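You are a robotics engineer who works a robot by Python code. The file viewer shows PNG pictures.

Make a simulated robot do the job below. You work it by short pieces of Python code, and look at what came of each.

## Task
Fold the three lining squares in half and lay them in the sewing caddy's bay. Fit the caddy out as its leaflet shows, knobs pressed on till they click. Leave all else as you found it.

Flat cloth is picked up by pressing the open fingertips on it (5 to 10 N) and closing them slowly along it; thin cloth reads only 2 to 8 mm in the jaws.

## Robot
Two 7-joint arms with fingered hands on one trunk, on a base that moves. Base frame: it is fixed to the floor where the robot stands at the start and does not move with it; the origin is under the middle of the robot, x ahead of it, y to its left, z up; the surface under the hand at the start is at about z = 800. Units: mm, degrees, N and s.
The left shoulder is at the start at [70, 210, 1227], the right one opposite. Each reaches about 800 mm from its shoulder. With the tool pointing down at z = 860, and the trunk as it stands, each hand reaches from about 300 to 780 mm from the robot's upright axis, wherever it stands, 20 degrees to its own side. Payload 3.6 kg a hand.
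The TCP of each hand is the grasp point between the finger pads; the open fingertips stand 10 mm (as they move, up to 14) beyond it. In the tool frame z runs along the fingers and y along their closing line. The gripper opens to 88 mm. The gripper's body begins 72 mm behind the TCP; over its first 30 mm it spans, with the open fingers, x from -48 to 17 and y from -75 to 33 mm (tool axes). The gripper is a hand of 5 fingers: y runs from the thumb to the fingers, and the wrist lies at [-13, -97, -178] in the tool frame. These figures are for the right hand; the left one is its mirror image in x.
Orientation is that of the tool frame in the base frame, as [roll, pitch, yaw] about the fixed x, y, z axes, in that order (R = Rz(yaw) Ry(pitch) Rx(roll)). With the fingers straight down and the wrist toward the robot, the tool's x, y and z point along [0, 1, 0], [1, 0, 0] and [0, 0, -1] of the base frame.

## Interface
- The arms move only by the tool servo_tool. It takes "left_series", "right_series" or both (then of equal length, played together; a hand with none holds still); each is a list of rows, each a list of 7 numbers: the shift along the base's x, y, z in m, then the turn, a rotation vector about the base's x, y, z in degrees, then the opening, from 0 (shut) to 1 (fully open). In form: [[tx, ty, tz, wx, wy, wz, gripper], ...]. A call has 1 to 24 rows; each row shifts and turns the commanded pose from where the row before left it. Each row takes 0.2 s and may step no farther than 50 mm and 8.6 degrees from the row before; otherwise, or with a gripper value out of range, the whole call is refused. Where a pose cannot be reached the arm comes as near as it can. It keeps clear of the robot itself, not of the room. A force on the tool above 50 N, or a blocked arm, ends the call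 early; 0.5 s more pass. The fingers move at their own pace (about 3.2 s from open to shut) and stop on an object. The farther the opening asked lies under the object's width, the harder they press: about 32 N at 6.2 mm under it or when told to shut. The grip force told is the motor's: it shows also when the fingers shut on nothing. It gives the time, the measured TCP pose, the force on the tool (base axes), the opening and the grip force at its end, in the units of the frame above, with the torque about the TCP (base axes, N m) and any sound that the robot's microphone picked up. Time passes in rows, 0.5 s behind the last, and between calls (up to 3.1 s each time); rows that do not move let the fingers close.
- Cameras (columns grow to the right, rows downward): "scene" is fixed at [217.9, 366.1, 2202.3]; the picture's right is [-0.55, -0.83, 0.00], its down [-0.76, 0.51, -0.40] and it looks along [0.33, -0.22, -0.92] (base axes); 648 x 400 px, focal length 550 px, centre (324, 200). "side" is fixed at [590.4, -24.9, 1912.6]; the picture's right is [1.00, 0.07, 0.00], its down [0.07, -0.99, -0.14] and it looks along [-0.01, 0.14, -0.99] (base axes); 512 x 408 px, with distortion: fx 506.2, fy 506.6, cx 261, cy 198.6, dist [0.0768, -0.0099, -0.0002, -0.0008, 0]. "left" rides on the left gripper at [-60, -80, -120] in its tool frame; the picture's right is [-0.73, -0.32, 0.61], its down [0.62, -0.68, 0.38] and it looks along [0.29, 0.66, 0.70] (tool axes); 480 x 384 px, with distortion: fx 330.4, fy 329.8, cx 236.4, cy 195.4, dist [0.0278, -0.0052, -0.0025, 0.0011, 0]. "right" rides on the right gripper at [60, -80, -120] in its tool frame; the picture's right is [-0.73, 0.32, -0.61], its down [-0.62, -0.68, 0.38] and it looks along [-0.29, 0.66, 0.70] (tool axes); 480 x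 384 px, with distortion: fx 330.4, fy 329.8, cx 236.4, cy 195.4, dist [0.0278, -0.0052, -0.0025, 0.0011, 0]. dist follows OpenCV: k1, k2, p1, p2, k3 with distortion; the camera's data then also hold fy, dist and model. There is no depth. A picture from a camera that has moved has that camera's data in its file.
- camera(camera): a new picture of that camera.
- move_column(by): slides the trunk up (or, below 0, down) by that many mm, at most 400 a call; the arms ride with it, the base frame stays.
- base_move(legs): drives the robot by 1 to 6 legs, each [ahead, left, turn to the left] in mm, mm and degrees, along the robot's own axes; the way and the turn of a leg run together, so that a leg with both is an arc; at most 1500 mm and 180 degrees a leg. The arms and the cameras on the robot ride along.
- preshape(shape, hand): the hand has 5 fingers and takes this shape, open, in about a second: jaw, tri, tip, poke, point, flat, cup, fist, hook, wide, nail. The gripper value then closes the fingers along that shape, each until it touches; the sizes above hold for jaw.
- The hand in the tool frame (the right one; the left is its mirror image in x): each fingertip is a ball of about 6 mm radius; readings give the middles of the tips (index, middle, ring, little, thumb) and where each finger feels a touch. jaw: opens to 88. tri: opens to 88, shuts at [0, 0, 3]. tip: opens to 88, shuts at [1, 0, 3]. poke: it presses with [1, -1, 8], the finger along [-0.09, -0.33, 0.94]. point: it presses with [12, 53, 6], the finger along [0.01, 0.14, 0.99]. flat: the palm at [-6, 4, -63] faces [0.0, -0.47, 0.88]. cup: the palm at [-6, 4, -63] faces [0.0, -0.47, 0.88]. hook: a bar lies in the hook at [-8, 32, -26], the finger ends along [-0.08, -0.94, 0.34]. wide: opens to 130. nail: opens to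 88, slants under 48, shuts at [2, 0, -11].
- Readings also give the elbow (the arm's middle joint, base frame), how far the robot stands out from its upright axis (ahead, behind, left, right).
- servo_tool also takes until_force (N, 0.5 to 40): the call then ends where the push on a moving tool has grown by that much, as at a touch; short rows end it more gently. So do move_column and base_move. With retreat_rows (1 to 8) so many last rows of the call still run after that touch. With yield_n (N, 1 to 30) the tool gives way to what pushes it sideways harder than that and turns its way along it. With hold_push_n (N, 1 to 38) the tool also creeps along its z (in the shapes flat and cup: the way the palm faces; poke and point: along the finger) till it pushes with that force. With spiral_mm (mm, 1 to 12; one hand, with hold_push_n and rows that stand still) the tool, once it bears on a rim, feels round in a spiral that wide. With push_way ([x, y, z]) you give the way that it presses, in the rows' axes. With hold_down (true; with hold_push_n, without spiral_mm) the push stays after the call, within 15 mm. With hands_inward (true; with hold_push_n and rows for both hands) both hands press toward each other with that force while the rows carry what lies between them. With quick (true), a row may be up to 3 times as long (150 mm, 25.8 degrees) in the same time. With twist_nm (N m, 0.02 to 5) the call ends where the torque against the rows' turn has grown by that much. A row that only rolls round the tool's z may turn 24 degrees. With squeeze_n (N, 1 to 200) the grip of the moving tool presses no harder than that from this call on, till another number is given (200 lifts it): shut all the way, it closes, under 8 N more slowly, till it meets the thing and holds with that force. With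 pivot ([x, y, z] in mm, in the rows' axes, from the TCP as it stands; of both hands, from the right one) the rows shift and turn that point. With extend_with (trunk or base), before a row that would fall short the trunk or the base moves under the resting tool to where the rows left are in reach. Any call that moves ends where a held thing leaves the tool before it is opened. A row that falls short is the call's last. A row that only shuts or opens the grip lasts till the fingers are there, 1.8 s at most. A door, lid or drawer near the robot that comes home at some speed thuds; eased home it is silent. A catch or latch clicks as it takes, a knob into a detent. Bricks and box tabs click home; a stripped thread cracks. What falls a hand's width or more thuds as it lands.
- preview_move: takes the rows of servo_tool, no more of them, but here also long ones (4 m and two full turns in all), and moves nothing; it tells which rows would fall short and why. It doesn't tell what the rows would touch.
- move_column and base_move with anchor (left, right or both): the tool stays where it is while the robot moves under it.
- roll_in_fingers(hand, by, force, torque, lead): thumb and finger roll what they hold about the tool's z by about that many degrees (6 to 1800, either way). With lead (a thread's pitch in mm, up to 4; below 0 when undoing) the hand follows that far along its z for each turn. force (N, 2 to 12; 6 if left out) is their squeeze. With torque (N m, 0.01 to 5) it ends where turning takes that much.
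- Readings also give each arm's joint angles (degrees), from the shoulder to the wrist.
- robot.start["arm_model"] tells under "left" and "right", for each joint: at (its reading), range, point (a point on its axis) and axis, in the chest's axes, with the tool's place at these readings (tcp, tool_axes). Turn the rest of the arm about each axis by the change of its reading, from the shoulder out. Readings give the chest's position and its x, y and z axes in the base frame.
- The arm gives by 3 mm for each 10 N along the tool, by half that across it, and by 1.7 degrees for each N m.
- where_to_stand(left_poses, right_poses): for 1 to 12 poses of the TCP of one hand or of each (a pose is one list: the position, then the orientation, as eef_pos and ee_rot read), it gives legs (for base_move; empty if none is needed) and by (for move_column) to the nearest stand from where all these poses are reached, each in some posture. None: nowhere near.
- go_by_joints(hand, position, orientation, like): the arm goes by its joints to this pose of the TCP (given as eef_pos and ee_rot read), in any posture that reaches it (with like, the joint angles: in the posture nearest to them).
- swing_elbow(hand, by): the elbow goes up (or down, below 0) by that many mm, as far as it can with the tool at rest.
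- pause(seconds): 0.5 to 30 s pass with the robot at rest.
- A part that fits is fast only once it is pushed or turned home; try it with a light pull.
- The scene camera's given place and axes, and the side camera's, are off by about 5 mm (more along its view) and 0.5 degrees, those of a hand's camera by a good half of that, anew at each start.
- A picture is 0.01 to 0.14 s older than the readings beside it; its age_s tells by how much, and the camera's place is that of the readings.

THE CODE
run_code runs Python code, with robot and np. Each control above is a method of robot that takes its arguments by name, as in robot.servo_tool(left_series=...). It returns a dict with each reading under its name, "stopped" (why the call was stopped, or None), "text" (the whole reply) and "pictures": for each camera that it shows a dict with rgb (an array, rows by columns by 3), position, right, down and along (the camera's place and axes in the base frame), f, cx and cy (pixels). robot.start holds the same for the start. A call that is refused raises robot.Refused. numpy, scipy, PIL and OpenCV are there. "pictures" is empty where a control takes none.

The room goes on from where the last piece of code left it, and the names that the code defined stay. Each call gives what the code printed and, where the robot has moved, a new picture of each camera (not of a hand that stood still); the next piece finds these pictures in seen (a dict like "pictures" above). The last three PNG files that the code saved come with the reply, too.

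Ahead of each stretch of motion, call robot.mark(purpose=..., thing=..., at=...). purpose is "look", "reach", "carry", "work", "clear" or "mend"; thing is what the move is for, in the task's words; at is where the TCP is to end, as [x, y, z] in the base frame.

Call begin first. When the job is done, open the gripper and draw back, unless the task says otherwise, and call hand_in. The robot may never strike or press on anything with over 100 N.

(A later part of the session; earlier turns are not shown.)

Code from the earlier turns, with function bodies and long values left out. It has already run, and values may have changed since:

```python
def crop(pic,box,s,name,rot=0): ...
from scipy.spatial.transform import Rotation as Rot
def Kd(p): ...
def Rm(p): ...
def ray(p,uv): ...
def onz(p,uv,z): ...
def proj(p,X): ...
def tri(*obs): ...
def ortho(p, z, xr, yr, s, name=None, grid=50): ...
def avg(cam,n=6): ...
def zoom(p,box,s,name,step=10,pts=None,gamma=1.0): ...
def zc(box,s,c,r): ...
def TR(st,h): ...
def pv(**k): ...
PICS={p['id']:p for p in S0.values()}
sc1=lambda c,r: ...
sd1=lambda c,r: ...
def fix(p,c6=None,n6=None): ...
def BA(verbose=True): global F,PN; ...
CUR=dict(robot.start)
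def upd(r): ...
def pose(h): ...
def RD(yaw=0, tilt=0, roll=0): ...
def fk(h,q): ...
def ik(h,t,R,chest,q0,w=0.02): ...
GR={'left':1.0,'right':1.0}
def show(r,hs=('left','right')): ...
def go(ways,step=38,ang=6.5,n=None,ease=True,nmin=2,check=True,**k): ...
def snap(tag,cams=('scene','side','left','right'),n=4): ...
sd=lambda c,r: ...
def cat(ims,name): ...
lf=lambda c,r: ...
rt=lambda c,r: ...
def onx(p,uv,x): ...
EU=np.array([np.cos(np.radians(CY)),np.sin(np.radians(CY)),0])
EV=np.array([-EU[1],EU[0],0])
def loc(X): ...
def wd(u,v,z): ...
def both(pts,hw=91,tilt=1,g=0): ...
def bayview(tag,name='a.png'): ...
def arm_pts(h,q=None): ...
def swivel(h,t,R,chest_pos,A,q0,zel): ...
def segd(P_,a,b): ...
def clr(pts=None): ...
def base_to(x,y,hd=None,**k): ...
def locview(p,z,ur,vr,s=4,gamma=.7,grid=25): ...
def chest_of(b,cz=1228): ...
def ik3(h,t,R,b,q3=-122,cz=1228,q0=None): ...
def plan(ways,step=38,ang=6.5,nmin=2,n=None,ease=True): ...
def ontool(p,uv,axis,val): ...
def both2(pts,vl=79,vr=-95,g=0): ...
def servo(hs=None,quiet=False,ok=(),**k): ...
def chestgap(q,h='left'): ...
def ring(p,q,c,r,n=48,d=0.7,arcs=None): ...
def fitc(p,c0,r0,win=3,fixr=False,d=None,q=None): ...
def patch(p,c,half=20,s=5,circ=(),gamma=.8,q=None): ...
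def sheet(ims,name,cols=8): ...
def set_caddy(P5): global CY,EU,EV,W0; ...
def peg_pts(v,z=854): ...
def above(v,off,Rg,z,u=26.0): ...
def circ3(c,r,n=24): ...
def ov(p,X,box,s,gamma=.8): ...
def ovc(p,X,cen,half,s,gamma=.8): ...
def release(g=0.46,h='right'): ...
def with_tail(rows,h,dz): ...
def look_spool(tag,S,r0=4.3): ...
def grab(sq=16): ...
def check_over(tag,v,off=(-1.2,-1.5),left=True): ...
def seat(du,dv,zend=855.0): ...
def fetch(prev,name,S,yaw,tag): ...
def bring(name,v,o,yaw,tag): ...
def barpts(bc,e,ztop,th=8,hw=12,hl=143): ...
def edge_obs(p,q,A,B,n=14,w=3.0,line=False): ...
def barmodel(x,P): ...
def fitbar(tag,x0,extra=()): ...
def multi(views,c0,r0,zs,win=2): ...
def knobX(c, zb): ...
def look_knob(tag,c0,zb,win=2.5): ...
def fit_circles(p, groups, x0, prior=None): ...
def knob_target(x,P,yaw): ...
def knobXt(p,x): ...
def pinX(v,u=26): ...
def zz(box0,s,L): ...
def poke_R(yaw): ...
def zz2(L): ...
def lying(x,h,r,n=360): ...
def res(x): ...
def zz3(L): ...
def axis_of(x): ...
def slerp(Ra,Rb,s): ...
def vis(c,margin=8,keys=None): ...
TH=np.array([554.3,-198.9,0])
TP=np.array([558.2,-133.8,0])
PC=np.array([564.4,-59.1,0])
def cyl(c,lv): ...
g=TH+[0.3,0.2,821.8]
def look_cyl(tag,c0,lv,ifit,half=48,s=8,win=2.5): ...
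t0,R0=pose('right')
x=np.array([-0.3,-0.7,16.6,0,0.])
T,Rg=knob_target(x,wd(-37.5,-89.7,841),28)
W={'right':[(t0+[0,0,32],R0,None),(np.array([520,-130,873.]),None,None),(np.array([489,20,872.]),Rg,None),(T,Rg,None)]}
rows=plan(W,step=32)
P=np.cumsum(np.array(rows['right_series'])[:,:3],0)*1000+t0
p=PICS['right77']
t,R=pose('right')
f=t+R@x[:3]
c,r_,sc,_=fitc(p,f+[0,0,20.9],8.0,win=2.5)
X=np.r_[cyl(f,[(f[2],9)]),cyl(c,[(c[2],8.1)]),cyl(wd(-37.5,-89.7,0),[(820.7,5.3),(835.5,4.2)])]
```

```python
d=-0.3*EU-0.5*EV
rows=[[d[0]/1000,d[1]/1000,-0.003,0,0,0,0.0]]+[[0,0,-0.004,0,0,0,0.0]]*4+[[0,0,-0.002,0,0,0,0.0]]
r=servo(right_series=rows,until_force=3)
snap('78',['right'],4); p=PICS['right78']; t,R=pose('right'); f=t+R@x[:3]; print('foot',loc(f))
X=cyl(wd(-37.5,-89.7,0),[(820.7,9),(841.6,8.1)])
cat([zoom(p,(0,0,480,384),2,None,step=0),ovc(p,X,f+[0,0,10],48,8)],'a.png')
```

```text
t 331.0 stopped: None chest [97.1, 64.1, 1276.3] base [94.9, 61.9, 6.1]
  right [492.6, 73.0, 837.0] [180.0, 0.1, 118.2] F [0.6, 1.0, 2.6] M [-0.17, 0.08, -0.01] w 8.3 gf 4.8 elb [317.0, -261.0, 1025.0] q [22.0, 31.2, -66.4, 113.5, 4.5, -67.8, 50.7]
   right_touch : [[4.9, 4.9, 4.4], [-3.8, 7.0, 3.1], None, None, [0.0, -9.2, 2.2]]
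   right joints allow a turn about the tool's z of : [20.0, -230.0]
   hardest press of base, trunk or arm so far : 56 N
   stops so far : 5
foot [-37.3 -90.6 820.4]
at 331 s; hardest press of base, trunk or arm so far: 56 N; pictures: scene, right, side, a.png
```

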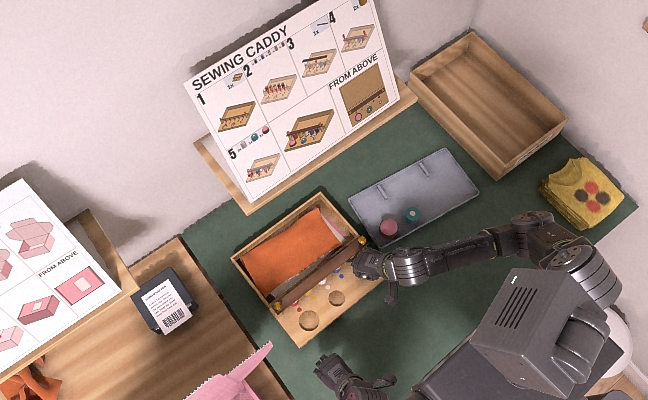

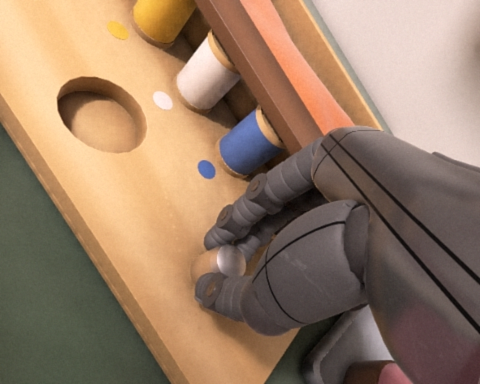

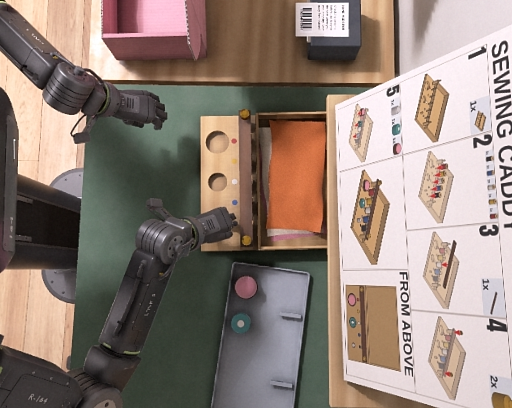

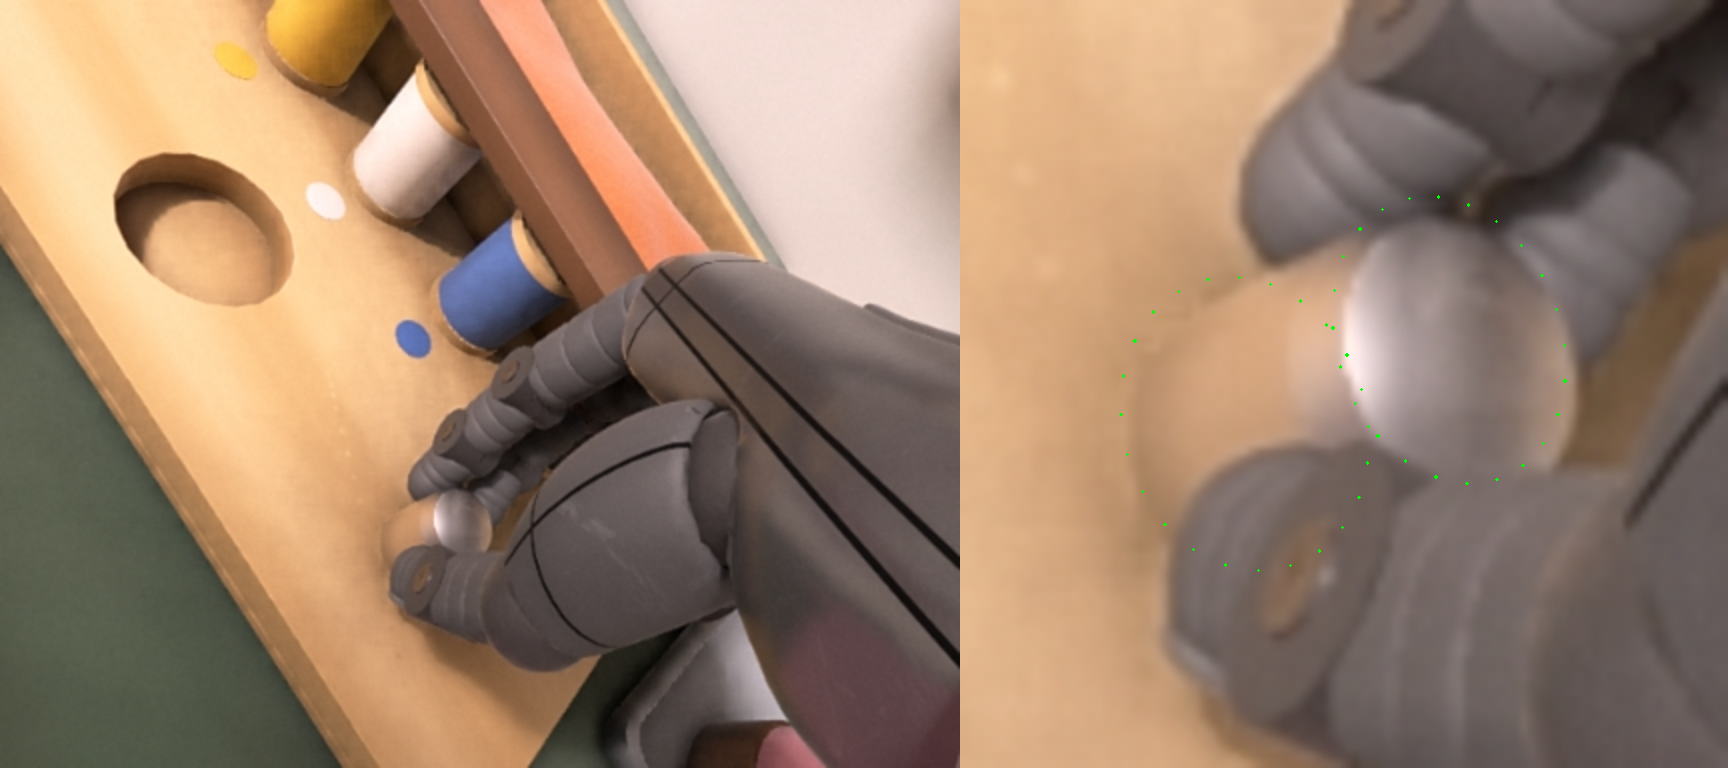

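```python
b=CUR['robot x, y, heading']; qn=np.array(CUR['right_joint angles'])
def posts(T,Rg,lab):
    for q3 in(-110,-90,-66,-50):
        qq,e,pts=ik3('right',T,Rg,b,q3=q3,cz=1275,q0=qn); print(lab,qq.round(0),round(e,1),'elb',pts[3].round(0),'wr',pts[5].round(0),chestgap(qq,'right'))
    print('   cam',(T+Rg@[60,-80,-120]).round(0))
posts(TP+[0,0,830],RD(25,0,-10),'tape pick 25')
posts(wd(-37.5,0,834),RD(50,0,-10),'tape well 50')
posts(PC+[0,0,830],RD(35,0,-10),'pin pick 35')
for y in(70,80,90): posts(wd(-37.5,89.5,834),RD(y,0,-10),'pin well %d'%y)
```

```text
tape pick 25 [  62.   59. -110.  111.    8.  -46.   74.] 0.0 elb [ 365. -372. 1181.] wr [ 462. -158. 1007.] free
tape pick 25 [ 46.  60. -90. 111.  11. -47.  62.] 0.0 elb [ 336. -379. 1152.] wr [ 462. -158. 1007.] free
tape pick 25 [ 26.  58. -66. 111.  13. -50.  49.] 0.0 elb [ 302. -377. 1116.] wr [ 462. -158. 1007.] free
tape pick 25 [ 14.  54. -50. 111.  14. -52.  38.] 0.0 elb [ 276. -368. 1088.] wr [ 462. -158. 1007.] free
   cam [452. -95. 938.]
tape well 50 [  61.   16. -110.  102.   15.  -61.   67.] 0.0 elb [ 448. -169. 1118.] wr [ 407.  100. 1011.] free
tape well 50 [ 43.  19. -90. 102.  10. -65.  47.] 0.0 elb [ 396. -189. 1056.] wr [ 407.  100. 1011.] free
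tape well 50 [ 22.  14. -66. 102.   2. -67.  24.] 0.0 elb [ 314. -177.  998.] wr [ 407.  100. 1011.] free
tape well 50 [  8.   6. -50. 102.  -3. -67.   6.] 0.0 elb [ 249. -143.  974.] wr [ 407.  100. 1011.] free
   cam [371. 153. 942.]
pin pick 35 [  63.   49. -110.  108.   12.  -46.   68.] 0.0 elb [ 399. -333. 1166.] wr [ 474. -100. 1007.] free
pin pick 35 [ 47.  51. -90. 108.  14. -49.  53.] 0.0 elb [ 366. -343. 1129.] wr [ 474. -100. 1007.] free
pin pick 35 [ 29.  48. -66. 108.  16. -52.  37.] 0.0 elb [ 324. -339. 1084.] wr [ 474.  -99. 1007.] free
pin pick 35 [ 17.  43. -50. 108.  16. -55.  25.] 0.0 elb [ 292. -324. 1051.] wr [ 474.  -99. 1007.] free
   cam [453. -40. 938.]
pin well 70 [  62.    3. -110.   88.   26.  -46.   47.] 0.0 elb [ 450. -102. 1125.] wr [ 425.  167. 1011.] free
pin well 70 [ 46.   6. -90.  88.  21. -54.  26.] 0.0 elb [ 404. -121. 1061.] wr [ 425.  167. 1011.] free
pin well 70 [ 26.   2. -66.  88.  13. -60.   2.] 0.0 elb [ 326. -108. 1004.] wr [ 425.  167. 1011.] free
pin well 70 [ 13.  -6. -50.  88.   6. -63. -16.] 0.0 elb [265. -77. 985.] wr [ 425.  167. 1011.] free
   cam [373. 204. 942.]
pin well 80 [  63.    4. -110.   87.   32.  -39.   34.] 0.0 elb [ 453. -108. 1129.] wr [ 440.  159. 1011.] free
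pin well 80 [ 47.   7. -90.  87.  30. -48.  13.] 0.0 elb [ 410. -126. 1067.] wr [ 440.  160. 1011.] free
pin well 80 [ 28.   3. -66.  87.  23. -58. -11.] 0.0 elb [ 337. -114. 1009.] wr [ 440.  160. 1011.] free
pin well 80 [ 16.  -5. -50.  87.  16. -63. -27.] 0.0 elb [279. -83. 988.] wr [ 440.  160. 1011.] free
   cam [383. 187. 942.]
pin well 90 [  64.    5. -110.   85.   44.  -33.   16.] 0.0 elb [ 456. -111. 1134.] wr [ 457.  155. 1011.] free
pin well 90 [ 49.   8. -90.  85.  42. -44.  -3.] 0.0 elb [ 416. -128. 1073.] wr [ 457.  155. 1011.] free
pin well 90 [ 30.   4. -66.  85.  34. -56. -24.] 0.0 elb [ 348. -117. 1015.] wr [ 457.  155. 1011.] free
pin well 90 [ 18.  -4. -50.  85.  25. -64. -38.] 0.0 elb [293. -87. 992.] wr [ 457.  155. 1011.] free
   cam [396. 172. 942.]
at 331 s; hardest press of base, trunk or arm so far: 56 N; pictures: none, as the robot has not moved
```

```python
t0,R0=pose('right'); GPt=np.array([-0.2,-0.5,3.0]); Rg=RD(25,0,-10); g=TP+[0.3,0.2,827.0]-Rg@GPt
robot.mark(purpose='clear',thing='thimble',at=(t0+[-6,-4,34]).tolist())
rows1=[[0,0,0.0002,0,0,0,0.3]]*3+[[-0.0005,0,0.004,0,0,0,0.3],[-0.002,-0.001,0.011,0,0,0,0.3],[-0.003,-0.003,0.016,0,0,0,0.3]]
GR['right']=0.3
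dd=np.sum(np.array(rows1)[:,:3],0)*1000
W={'right':[(np.array([500,-15,886.])-dd,None,0.6),(np.array([542,-110,880.])-dd,Rg,0.6),(g+[0,0,28]-dd,Rg,0.6)]}
rows=with_tail(plan(W,step=32),'right',[-12,-10,-6])
for a in rows['right_series']: a[6]=0.6
P=np.cumsum(np.array(rows1+rows['right_series'])[:,:3],0)*1000+t0; print(P.round(0))
p=robot.preview_move(right_series=rows1+rows['right_series']); assert 'every row is in reach' in p['text'],p['text']
```

```text
[[ 493.   73.  837.]
 [ 493.   73.  837.]
 [ 493.   73.  838.]
 [ 492.   73.  842.]
 [ 490.   72.  853.]
 [ 487.   69.  869.]
 [ 488.   54.  873.]
 [ 492.   26.  881.]
 [ 497.   -1.  885.]
 [ 504.  -28.  886.]
 [ 514.  -56.  885.]
 [ 527.  -82.  883.]
 [ 540. -106.  881.]
 [ 553. -125.  868.]
 [ 559. -133.  858.]
 [ 559. -133.  846.]
 [ 559. -133.  836.]
 [ 559. -133.  830.]]
at 331 s; hardest press of base, trunk or arm so far: 56 N; pictures: scene, side
```

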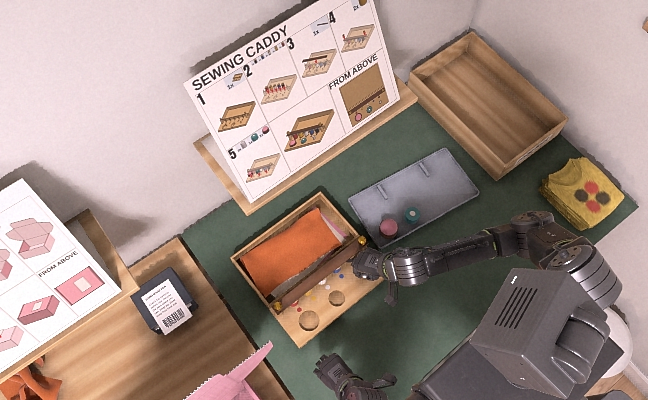

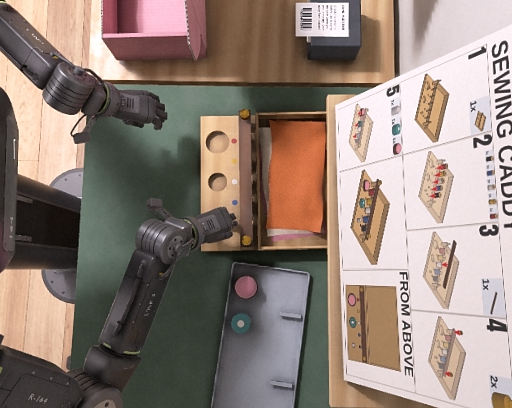

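```python
r=servo(right_series=rows1); print(CUR['right_fingertips'])
robot.mark(purpose='reach',thing='tape measure',at=g.tolist())
r=servo(**rows); GR['right']=0.6
print(CUR['right_fingertips'])
LT=[(804.5,19.5),(832.5,19.5),(834.0,7)]
c,o=look_cyl('79',TP,LT,1,half=80,s=5)
```

```text
t 333.6 stopped: None chest [97.2, 64.0, 1276.2] base [94.9, 61.9, 6.1]
  right [487.2, 68.7, 868.0] [180.0, 0.1, 118.3] F [0.3, 0.2, 0.1] M [-0.03, 0.04, 0.01] w 25.8 gf 0.1 elb [320.0, -268.0, 1030.0] q [22.8, 32.6, -64.9, 119.8, 6.6, -73.1, 50.0]
   right joints allow a turn about the tool's z of : [10.0, -240.0]
   hardest press of base, trunk or arm so far : 56 N
   stops so far : 5
[[7.7, 19.7, 3.2], [-8.5, 19.3, 3.7], [-20.6, -6.0, -45.5], [-31.0, -7.2, -51.8], [0.6, -20.0, 3.1]]
t 337.0 stopped: None chest [97.3, 63.3, 1276.1] base [94.9, 61.9, 6.1]
  right [558.9, -133.0, 829.9] [-179.9, 10.2, 115.1] F [0.9, 0.3, 1.8] M [-0.1, 0.22, 0.01] w 53.5 gf 0.0 elb [294.0, -374.0, 1108.0] q [20.7, 57.7, -59.4, 111.7, 12.8, -50.2, 45.2]
   right joints allow a turn about the tool's z of : [40.0, -220.0]
   hardest press of base, trunk or arm so far : 56 N
   stops so far : 5
[[7.4, 32.1, 3.8], [-8.4, 31.6, 3.2], [-20.6, -6.0, -45.5], [-31.0, -7.2, -51.8], [0.3, -33.7, 3.6]]
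top [ 558.  -133.2  832.5] 19.3 6.3 in tool [-0.3 -0.9 -2.6] loc [   9.6 -301.3  832.5]
at 337 s; hardest press of base, trunk or arm so far: 56 N; pictures: scene, right, side, a.png
```

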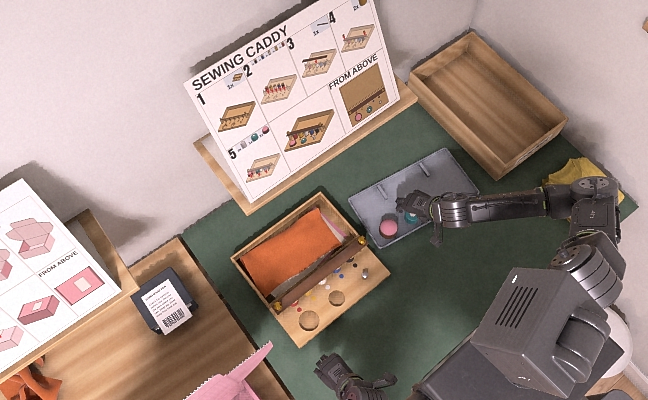

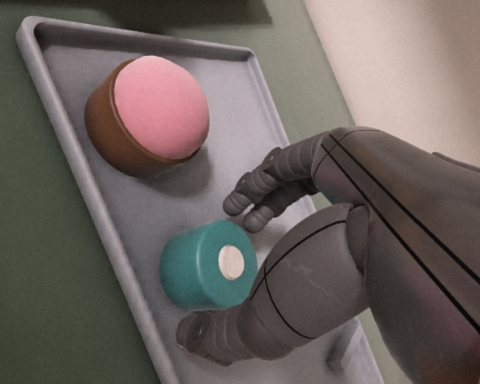

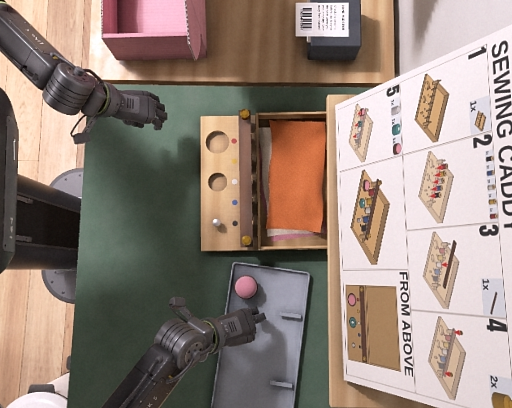

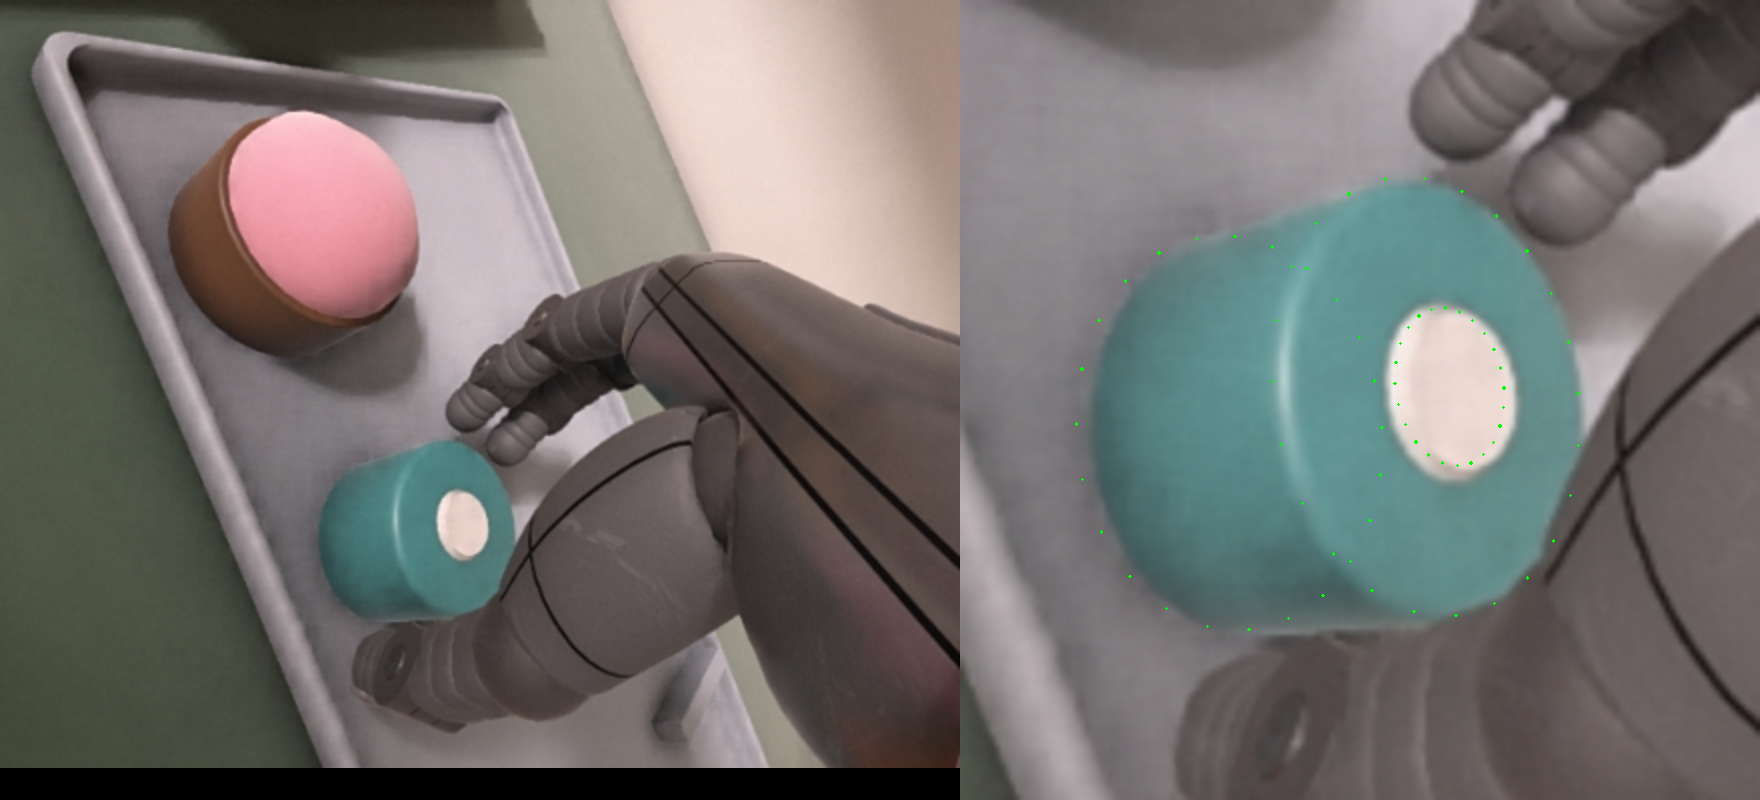

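```python
c0,r0_,sc,_=fitc(PICS['right79'],TP+[0,0,834.2],7.6,win=2); print('button before',c0,r0_)
grab(10); print(CUR['right_fingertips'])
LT=[(806,19.5),(832.5,19.5),(834.2,7.7)]
c,o=look_cyl('80',TP,LT,2,half=80,s=5)
```

```text
button before [ 557.7 -133.6  834.2] 7.942643890251357
w 31.1 gf 10.3 touch [[6.6, 17.0, 4.3], [-5.9, 17.2, 3.7], None, None, [0.3, -21.2, 3.1]]
[[7.6, 21.2, 4.4], [-8.4, 20.2, 3.9], [-20.4, -6.4, -51.3], [-29.9, -7.2, -56.1], [0.0, -24.9, 2.2]]
top [ 556.8 -134.   834.2] 7.98 11.4 in tool [-1.3 -2.6 -4. ] loc [   8.4 -302.   834.2]
at 339 s; hardest press of base, trunk or arm so far: 56 N; pictures: scene, right, side, a.png
```

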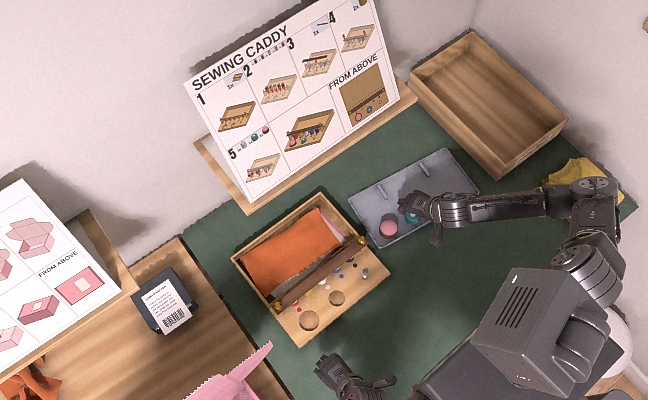

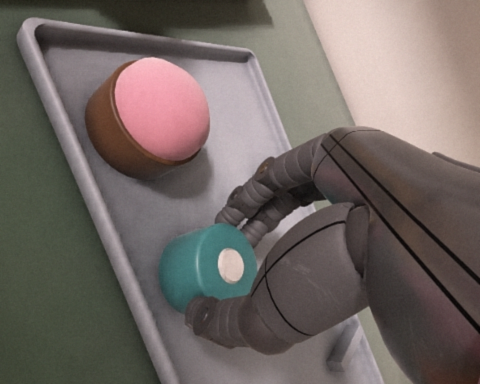

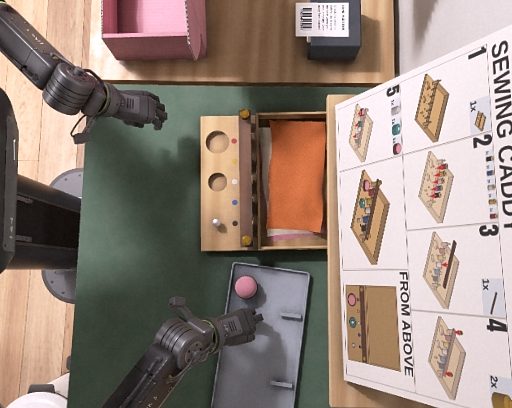

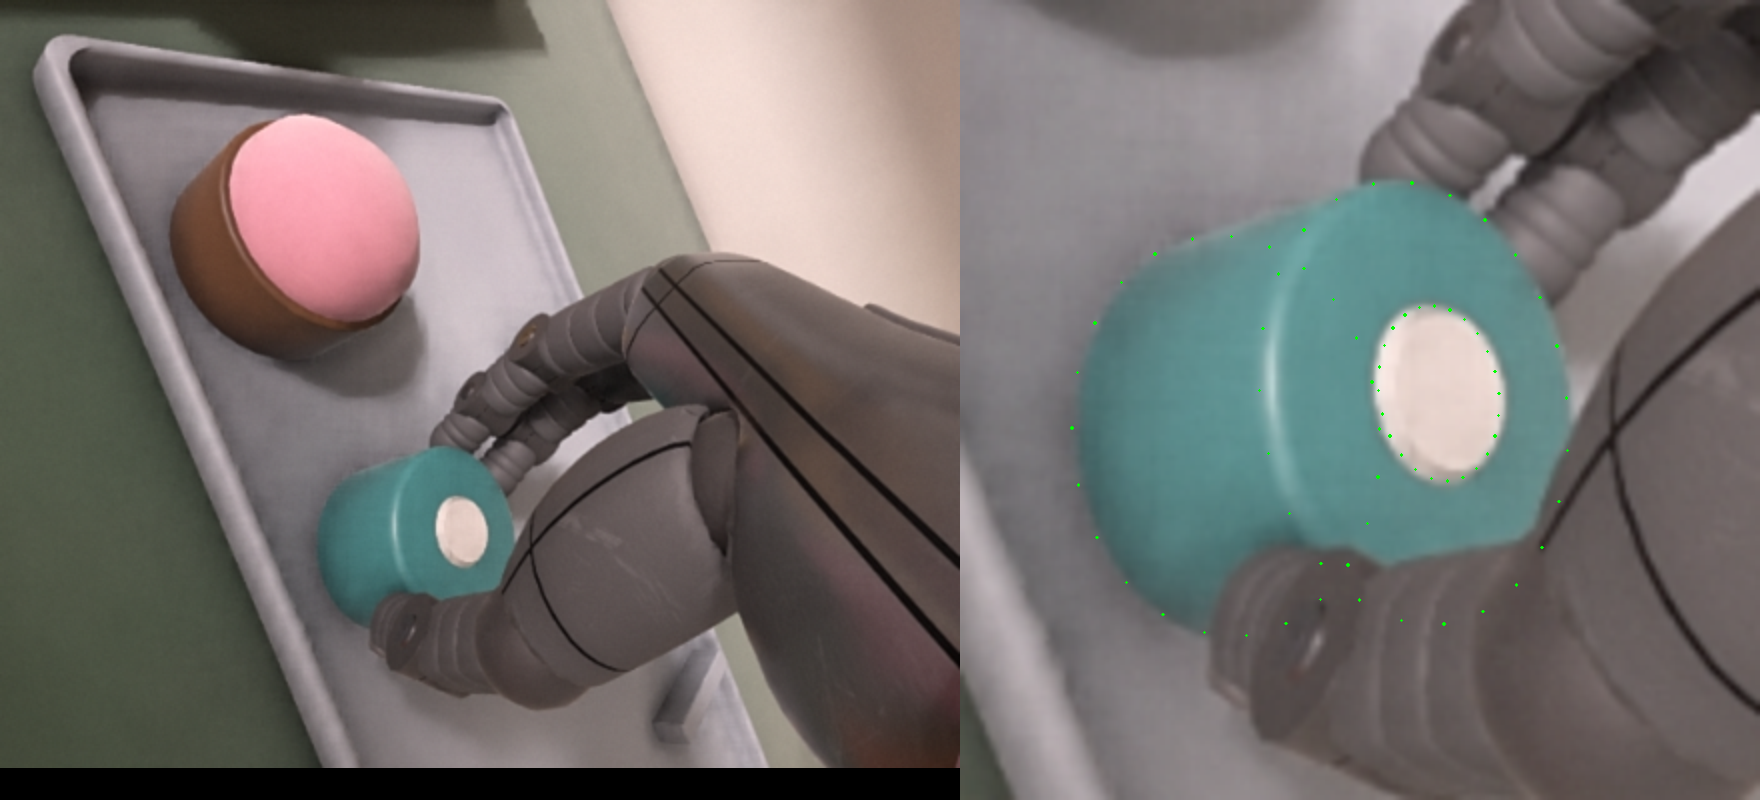

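```python
t0,R0=pose('right'); ob=R0.T@(c+[0.3,-0.1,0]-t0)
Rg=Rot.from_euler('z',25,degrees=True).as_matrix()@R0; T=wd(-37.5,-0.2,855.7)-Rg@ob
robot.mark(purpose='carry',thing='tape measure',at=(T-[0,0,17]).tolist())
W={'right':[(t0+[-2,0,34],R0,None),(np.array([505,-60,884.]),slerp(R0,Rg,.4),None),(np.array([479,75,884.]),Rg,None),(T+[-1,-14,16],Rg,None),(T,Rg,None)]}
rows=plan(W,step=34)
P=np.cumsum(np.array(rows['right_series'])[:,:3],0)*1000+t0; print(P.round(0))
p=robot.preview_move(**rows); assert 'every row is in reach' in p['text'],p['text']
r=servo(**rows); print(CUR['right_fingertips'])
snap('81',['right','side'],5); p=PICS['right81']; t,R=pose('right'); f=t+R@ob; print('button pred',loc(f))
c,r_,sc,_=fitc(p,f,7.8,win=2.5); print('button',loc(c),r_)
for v in(92,46,0):
    if 10<proj(fix(p),wd(0,v,820.7))[0][0]<470: cc,r_,sc,_=fitc(p,wd(0,v,820.7),6,win=2); print(v,loc(cc),round(r_,1),round(sc,1))
X=np.r_[cyl(c,[(c[2]-28.2,19.5),(c[2]-1.7,19.5)]),cyl(wd(-37.5,-0.2,0),[(820.7,21)])]
cat([zoom(p,(0,0,480,384),2,None,step=0),ovc(p,X,f-[0,0,20],80,5)],'a.png')
```

```text
[[ 558. -132.  852.]
 [ 552. -128.  870.]
 [ 530. -102.  879.]
 [ 508.  -68.  884.]
 [ 498.  -38.  884.]
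 [ 490.   -6.  884.]
 [ 483.   27.  884.]
 [ 479.   61.  884.]
 [ 479.   94.  883.]
 [ 482.  127.  876.]
 [ 484.  155.  864.]
 [ 485.  165.  852.]]
t 342.5 stopped: None chest [97.3, 64.6, 1276.1] base [94.9, 61.9, 6.1]
  right [484.5, 165.1, 851.0] [180.0, 10.1, 139.9] F [-0.2, -0.1, 1.0] M [-0.07, 0.04, 0.01] w 31.4 gf 10.0 elb [350.0, -185.0, 1018.0] q [29.5, 17.2, -73.6, 105.6, 5.5, -70.1, 31.9]
   right_touch : [[6.5, 17.1, 4.2], [-5.6, 16.7, 3.4], None, None, [0.2, -21.3, 2.6]]
   right joints allow a turn about the tool's z of : [40.0, -150.0]
   hardest press of base, trunk or arm so far : 56 N
   stops so far : 5
[[6.4, 19.8, 4.0], [-8.7, 20.9, 3.1], [-21.4, -3.7, -54.5], [-30.7, -4.9, -59.0], [0.3, -25.1, 3.4]]
button pred [-37.6   0.2 855.2]
button [-38.    0.4 855.2] 8.0538872060873
92 [  0.4  91.9 820.7] 5.9 9.3
46 [  0.1  45.7 820.7] 6.1 5.5
0 [  3.    0.1 820.7] 7.0 4.9
at 342 s; hardest press of base, trunk or arm so far: 56 N; pictures: scene, right, side, a.png
```

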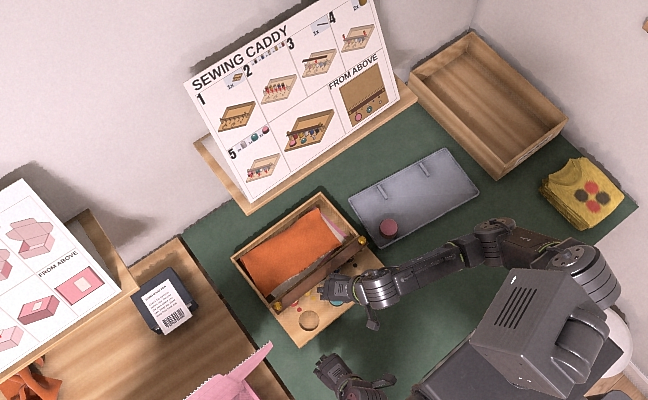

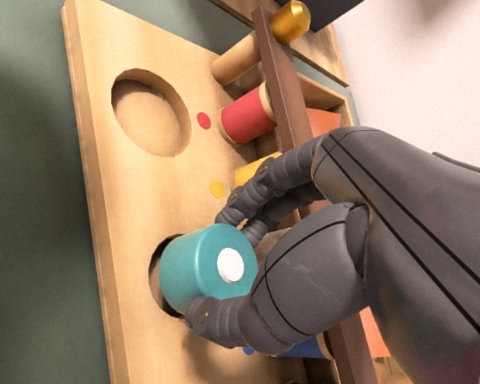

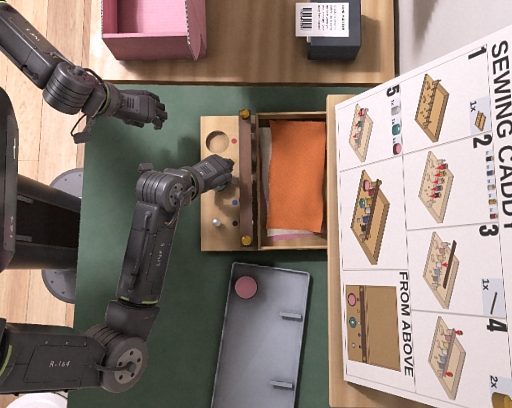

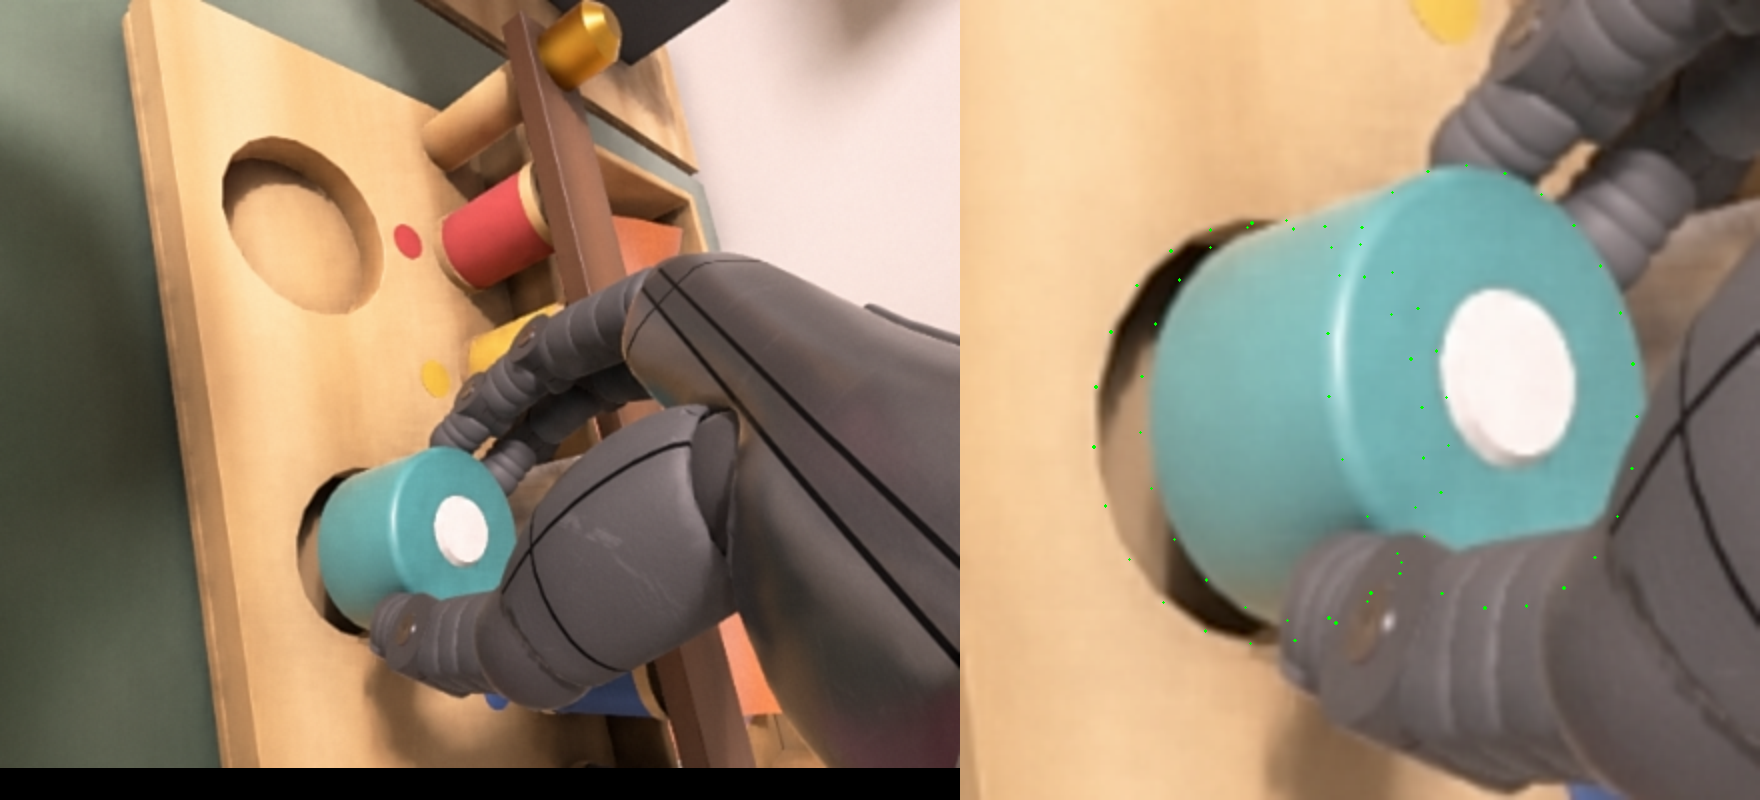

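```python
d=0.2*EU-0.4*EV
rows=[[d[0]/1000,d[1]/1000,-0.003,0,0,0,0.0]]+[[0,0,-0.003,0,0,0,0.0]]*4+[[0,0,-0.002,0,0,0,0.0],[0,0,-0.0015,0,0,0,0.0]]
r=servo(right_series=rows,until_force=3.5)
snap('82',['right'],4); p=PICS['right82']; t,R=pose('right'); f=t+R@ob; print('button',loc(f),'foot z',f[2]-29.7)
X=np.r_[cyl(f,[(f[2]-1.7,19.5)]),cyl(wd(-37.5,-0.2,0),[(820.7,21)])]
cat([zoom(p,(0,0,480,384),2,None,step=0),ovc(p,X,f-[0,0,12],80,5)],'a.png')
```

```text
t 344.2 stopped: None chest [97.1, 64.5, 1276.2] base [94.9, 61.9, 6.1]
  right [485.0, 164.1, 833.6] [179.9, 10.1, 139.9] F [0.9, 0.7, 2.8] M [-0.13, 0.11, 0.02] w 31.2 gf 10.2 elb [345.0, -185.0, 1015.0] q [28.4, 17.1, -74.0, 102.8, 4.2, -67.1, 32.2]
   right_touch : [[6.1, 17.6, 4.0], [-6.2, 16.5, 3.2], None, None, [-0.9, -20.7, 2.8]]
   right joints allow a turn about the tool's z of : [50.0, -150.0]
   hardest press of base, trunk or arm so far : 56 N
   stops so far : 5
button [-37.2  -0.8 837.8] foot z 808.090530125866
at 344 s; hardest press of base, trunk or arm so far: 56 N; pictures: scene, right, side, a.png
```

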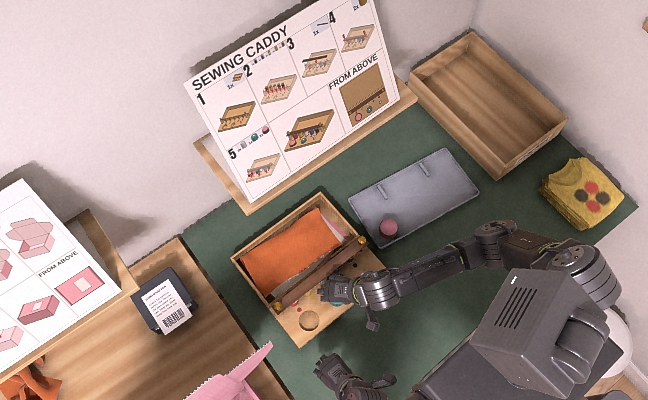

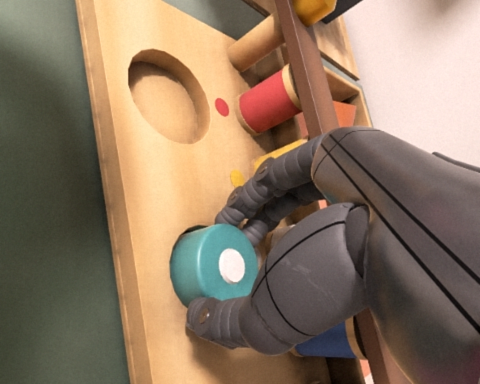

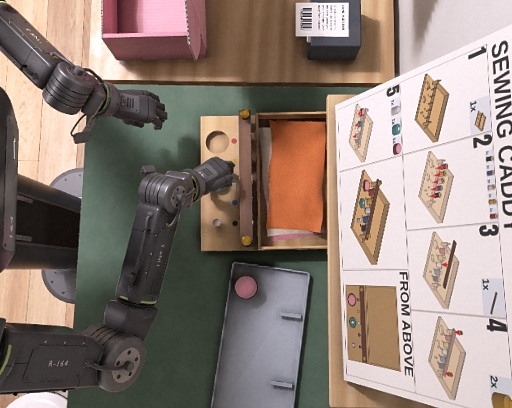

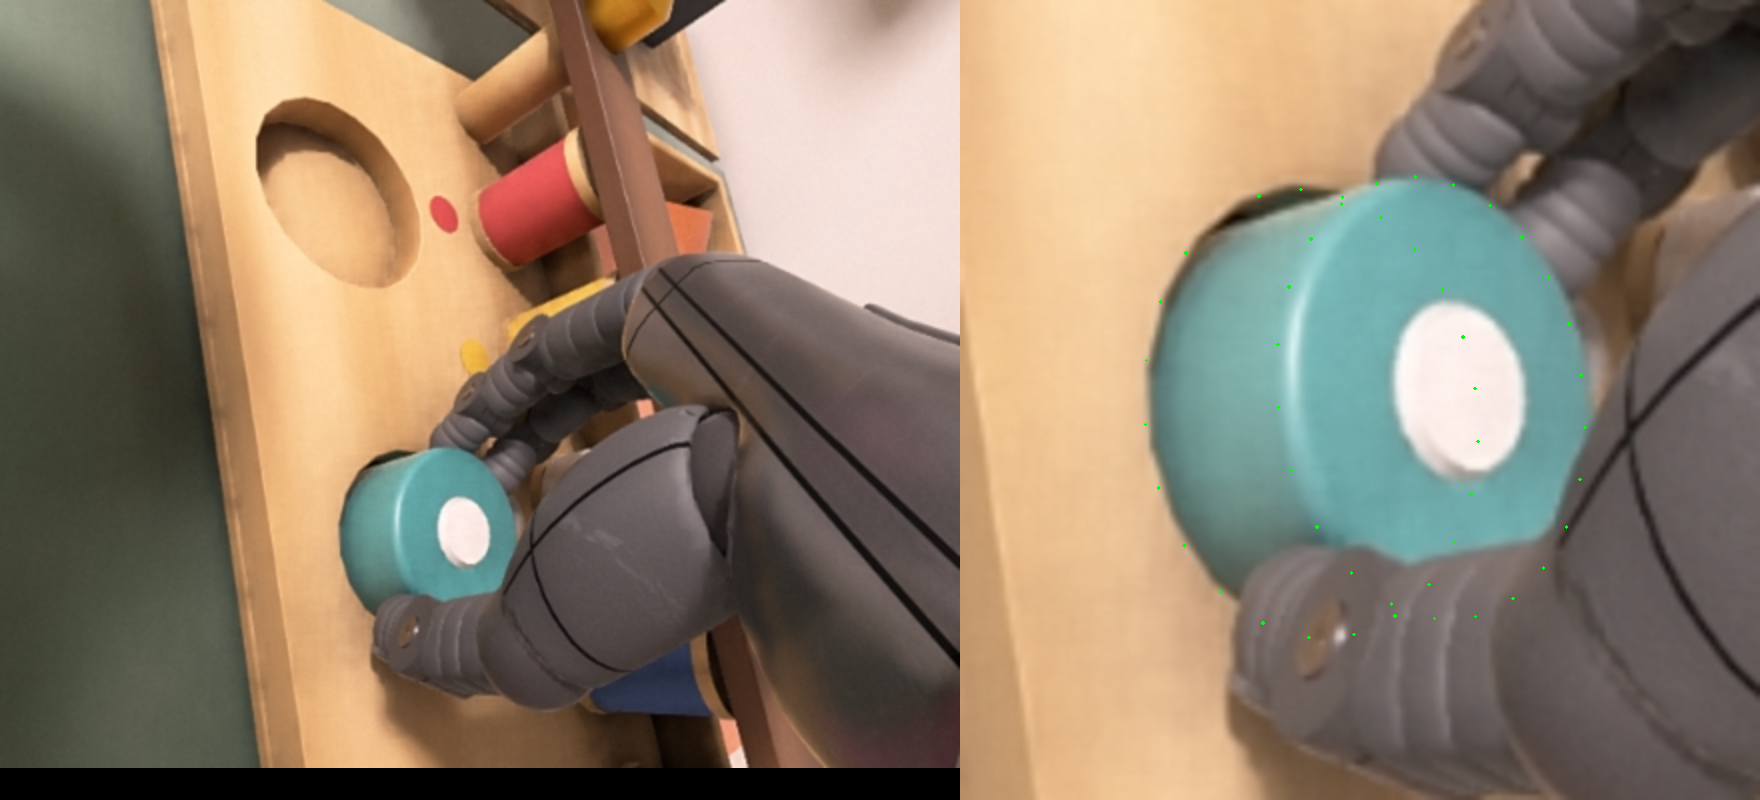

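```python
t0,R0=pose('right'); PC=np.array([564.1,-59.1,0]); GPp=np.array([-0.3,-1.8,3.2]); Rg=RD(45,0,-10); g=PC+[0.1,0.0,826.2]-Rg@GPp
robot.mark(purpose='clear',thing='tape measure',at=(t0+[-3,-2,32]).tolist())
release(0.52); show(CUR|{'stopped':None},('right',)) if False else print(CUR['right_force'],CUR['right_gripper_width'])
robot.mark(purpose='reach',thing='pincushion',at=g.tolist())
W={'right':[(t0+[-2,-1,30],R0,0.52),(np.array([482,70,886.]),None,0.52),(np.array([510,-20,888.]),None,0.72),(g+[-6,3,44],Rg,0.72),(g+[0,0,26],Rg,0.72)]}
rows=with_tail(plan(W,step=32),'right',[-11,-9,-6])
P=np.cumsum(np.array(rows['right_series'])[:,:3],0)*1000+t0; print(np.c_[P.round(0),np.array(rows['right_series'])[:,6]])
p=robot.preview_move(**rows); assert 'every row is in reach' in p['text'],p['text']
```

```text
[0.9, 0.9, 0.9] 45.9
[[484.  164.  853.    0.5]
 [483.  158.  871.    0.5]
 [482.  130.  880.    0.5]
 [482.   92.  885.    0.5]
 [483.   60.  887.    0.7]
 [489.   28.  888.    0.7]
 [500.   -1.  889.    0.7]
 [514.  -25.  889.    0.7]
 [541.  -44.  883.    0.7]
 [561.  -55.  871.    0.7]
 [565.  -57.  856.    0.7]
 [565.  -57.  845.    0.7]
 [565.  -57.  836.    0.7]
 [565.  -57.  830.    0.7]]
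at 346 s; hardest press of base, trunk or arm so far: 56 N; pictures: scene, right, side
```

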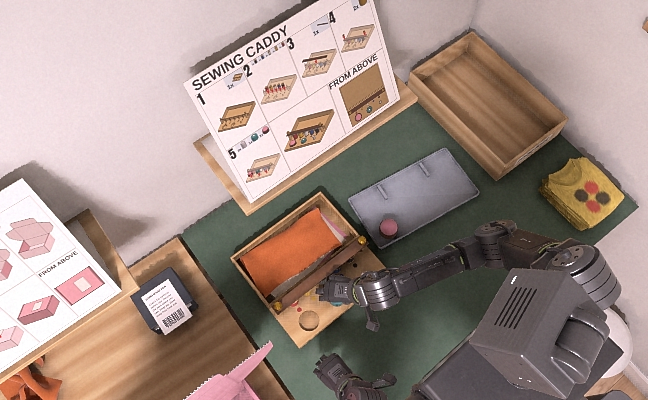

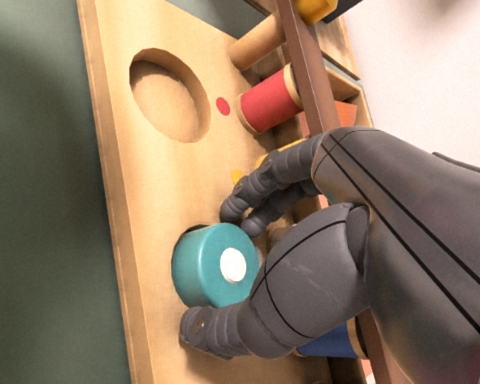

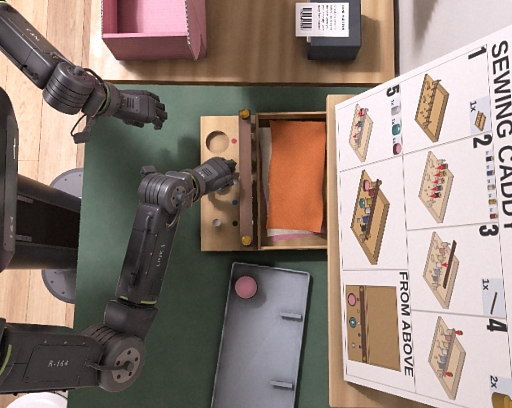

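```python
r=servo(**rows); GR['right']=0.72
print(CUR['right_fingertips'])
LP=[(805.5,24.3),(830,24.3)]
c,o=look_cyl('83',PC,LP,1,half=96,s=4,win=2)
```

```text
t 350.0 stopped: None chest [97.4, 63.5, 1276.0] base [94.9, 61.9, 6.1]
  right [564.8, -56.8, 829.7] [179.9, 9.8, 135.1] F [0.3, 0.5, 1.5] M [-0.15, 0.12, 0.0] w 63.7 gf 0.0 elb [323.0, -344.0, 1090.0] q [27.7, 50.3, -64.3, 107.9, 23.3, -44.9, 23.3]
   right joints allow a turn about the tool's z of : [90.0, -210.0]
   hardest press of base, trunk or arm so far : 56 N
   stops so far : 5
[[7.2, 36.8, 4.2], [-8.4, 38.0, 3.3], [-20.7, -5.9, -45.8], [-29.5, -6.9, -51.8], [-0.2, -38.2, 2.7]]
top [564.2 -60.  830. ] 23.81 6.4 in tool [-1.8 -2.7  0. ] loc [  22.4 -228.9  830. ]
at 350 s; hardest press of base, trunk or arm so far: 56 N; pictures: scene, right, side, a.png
```

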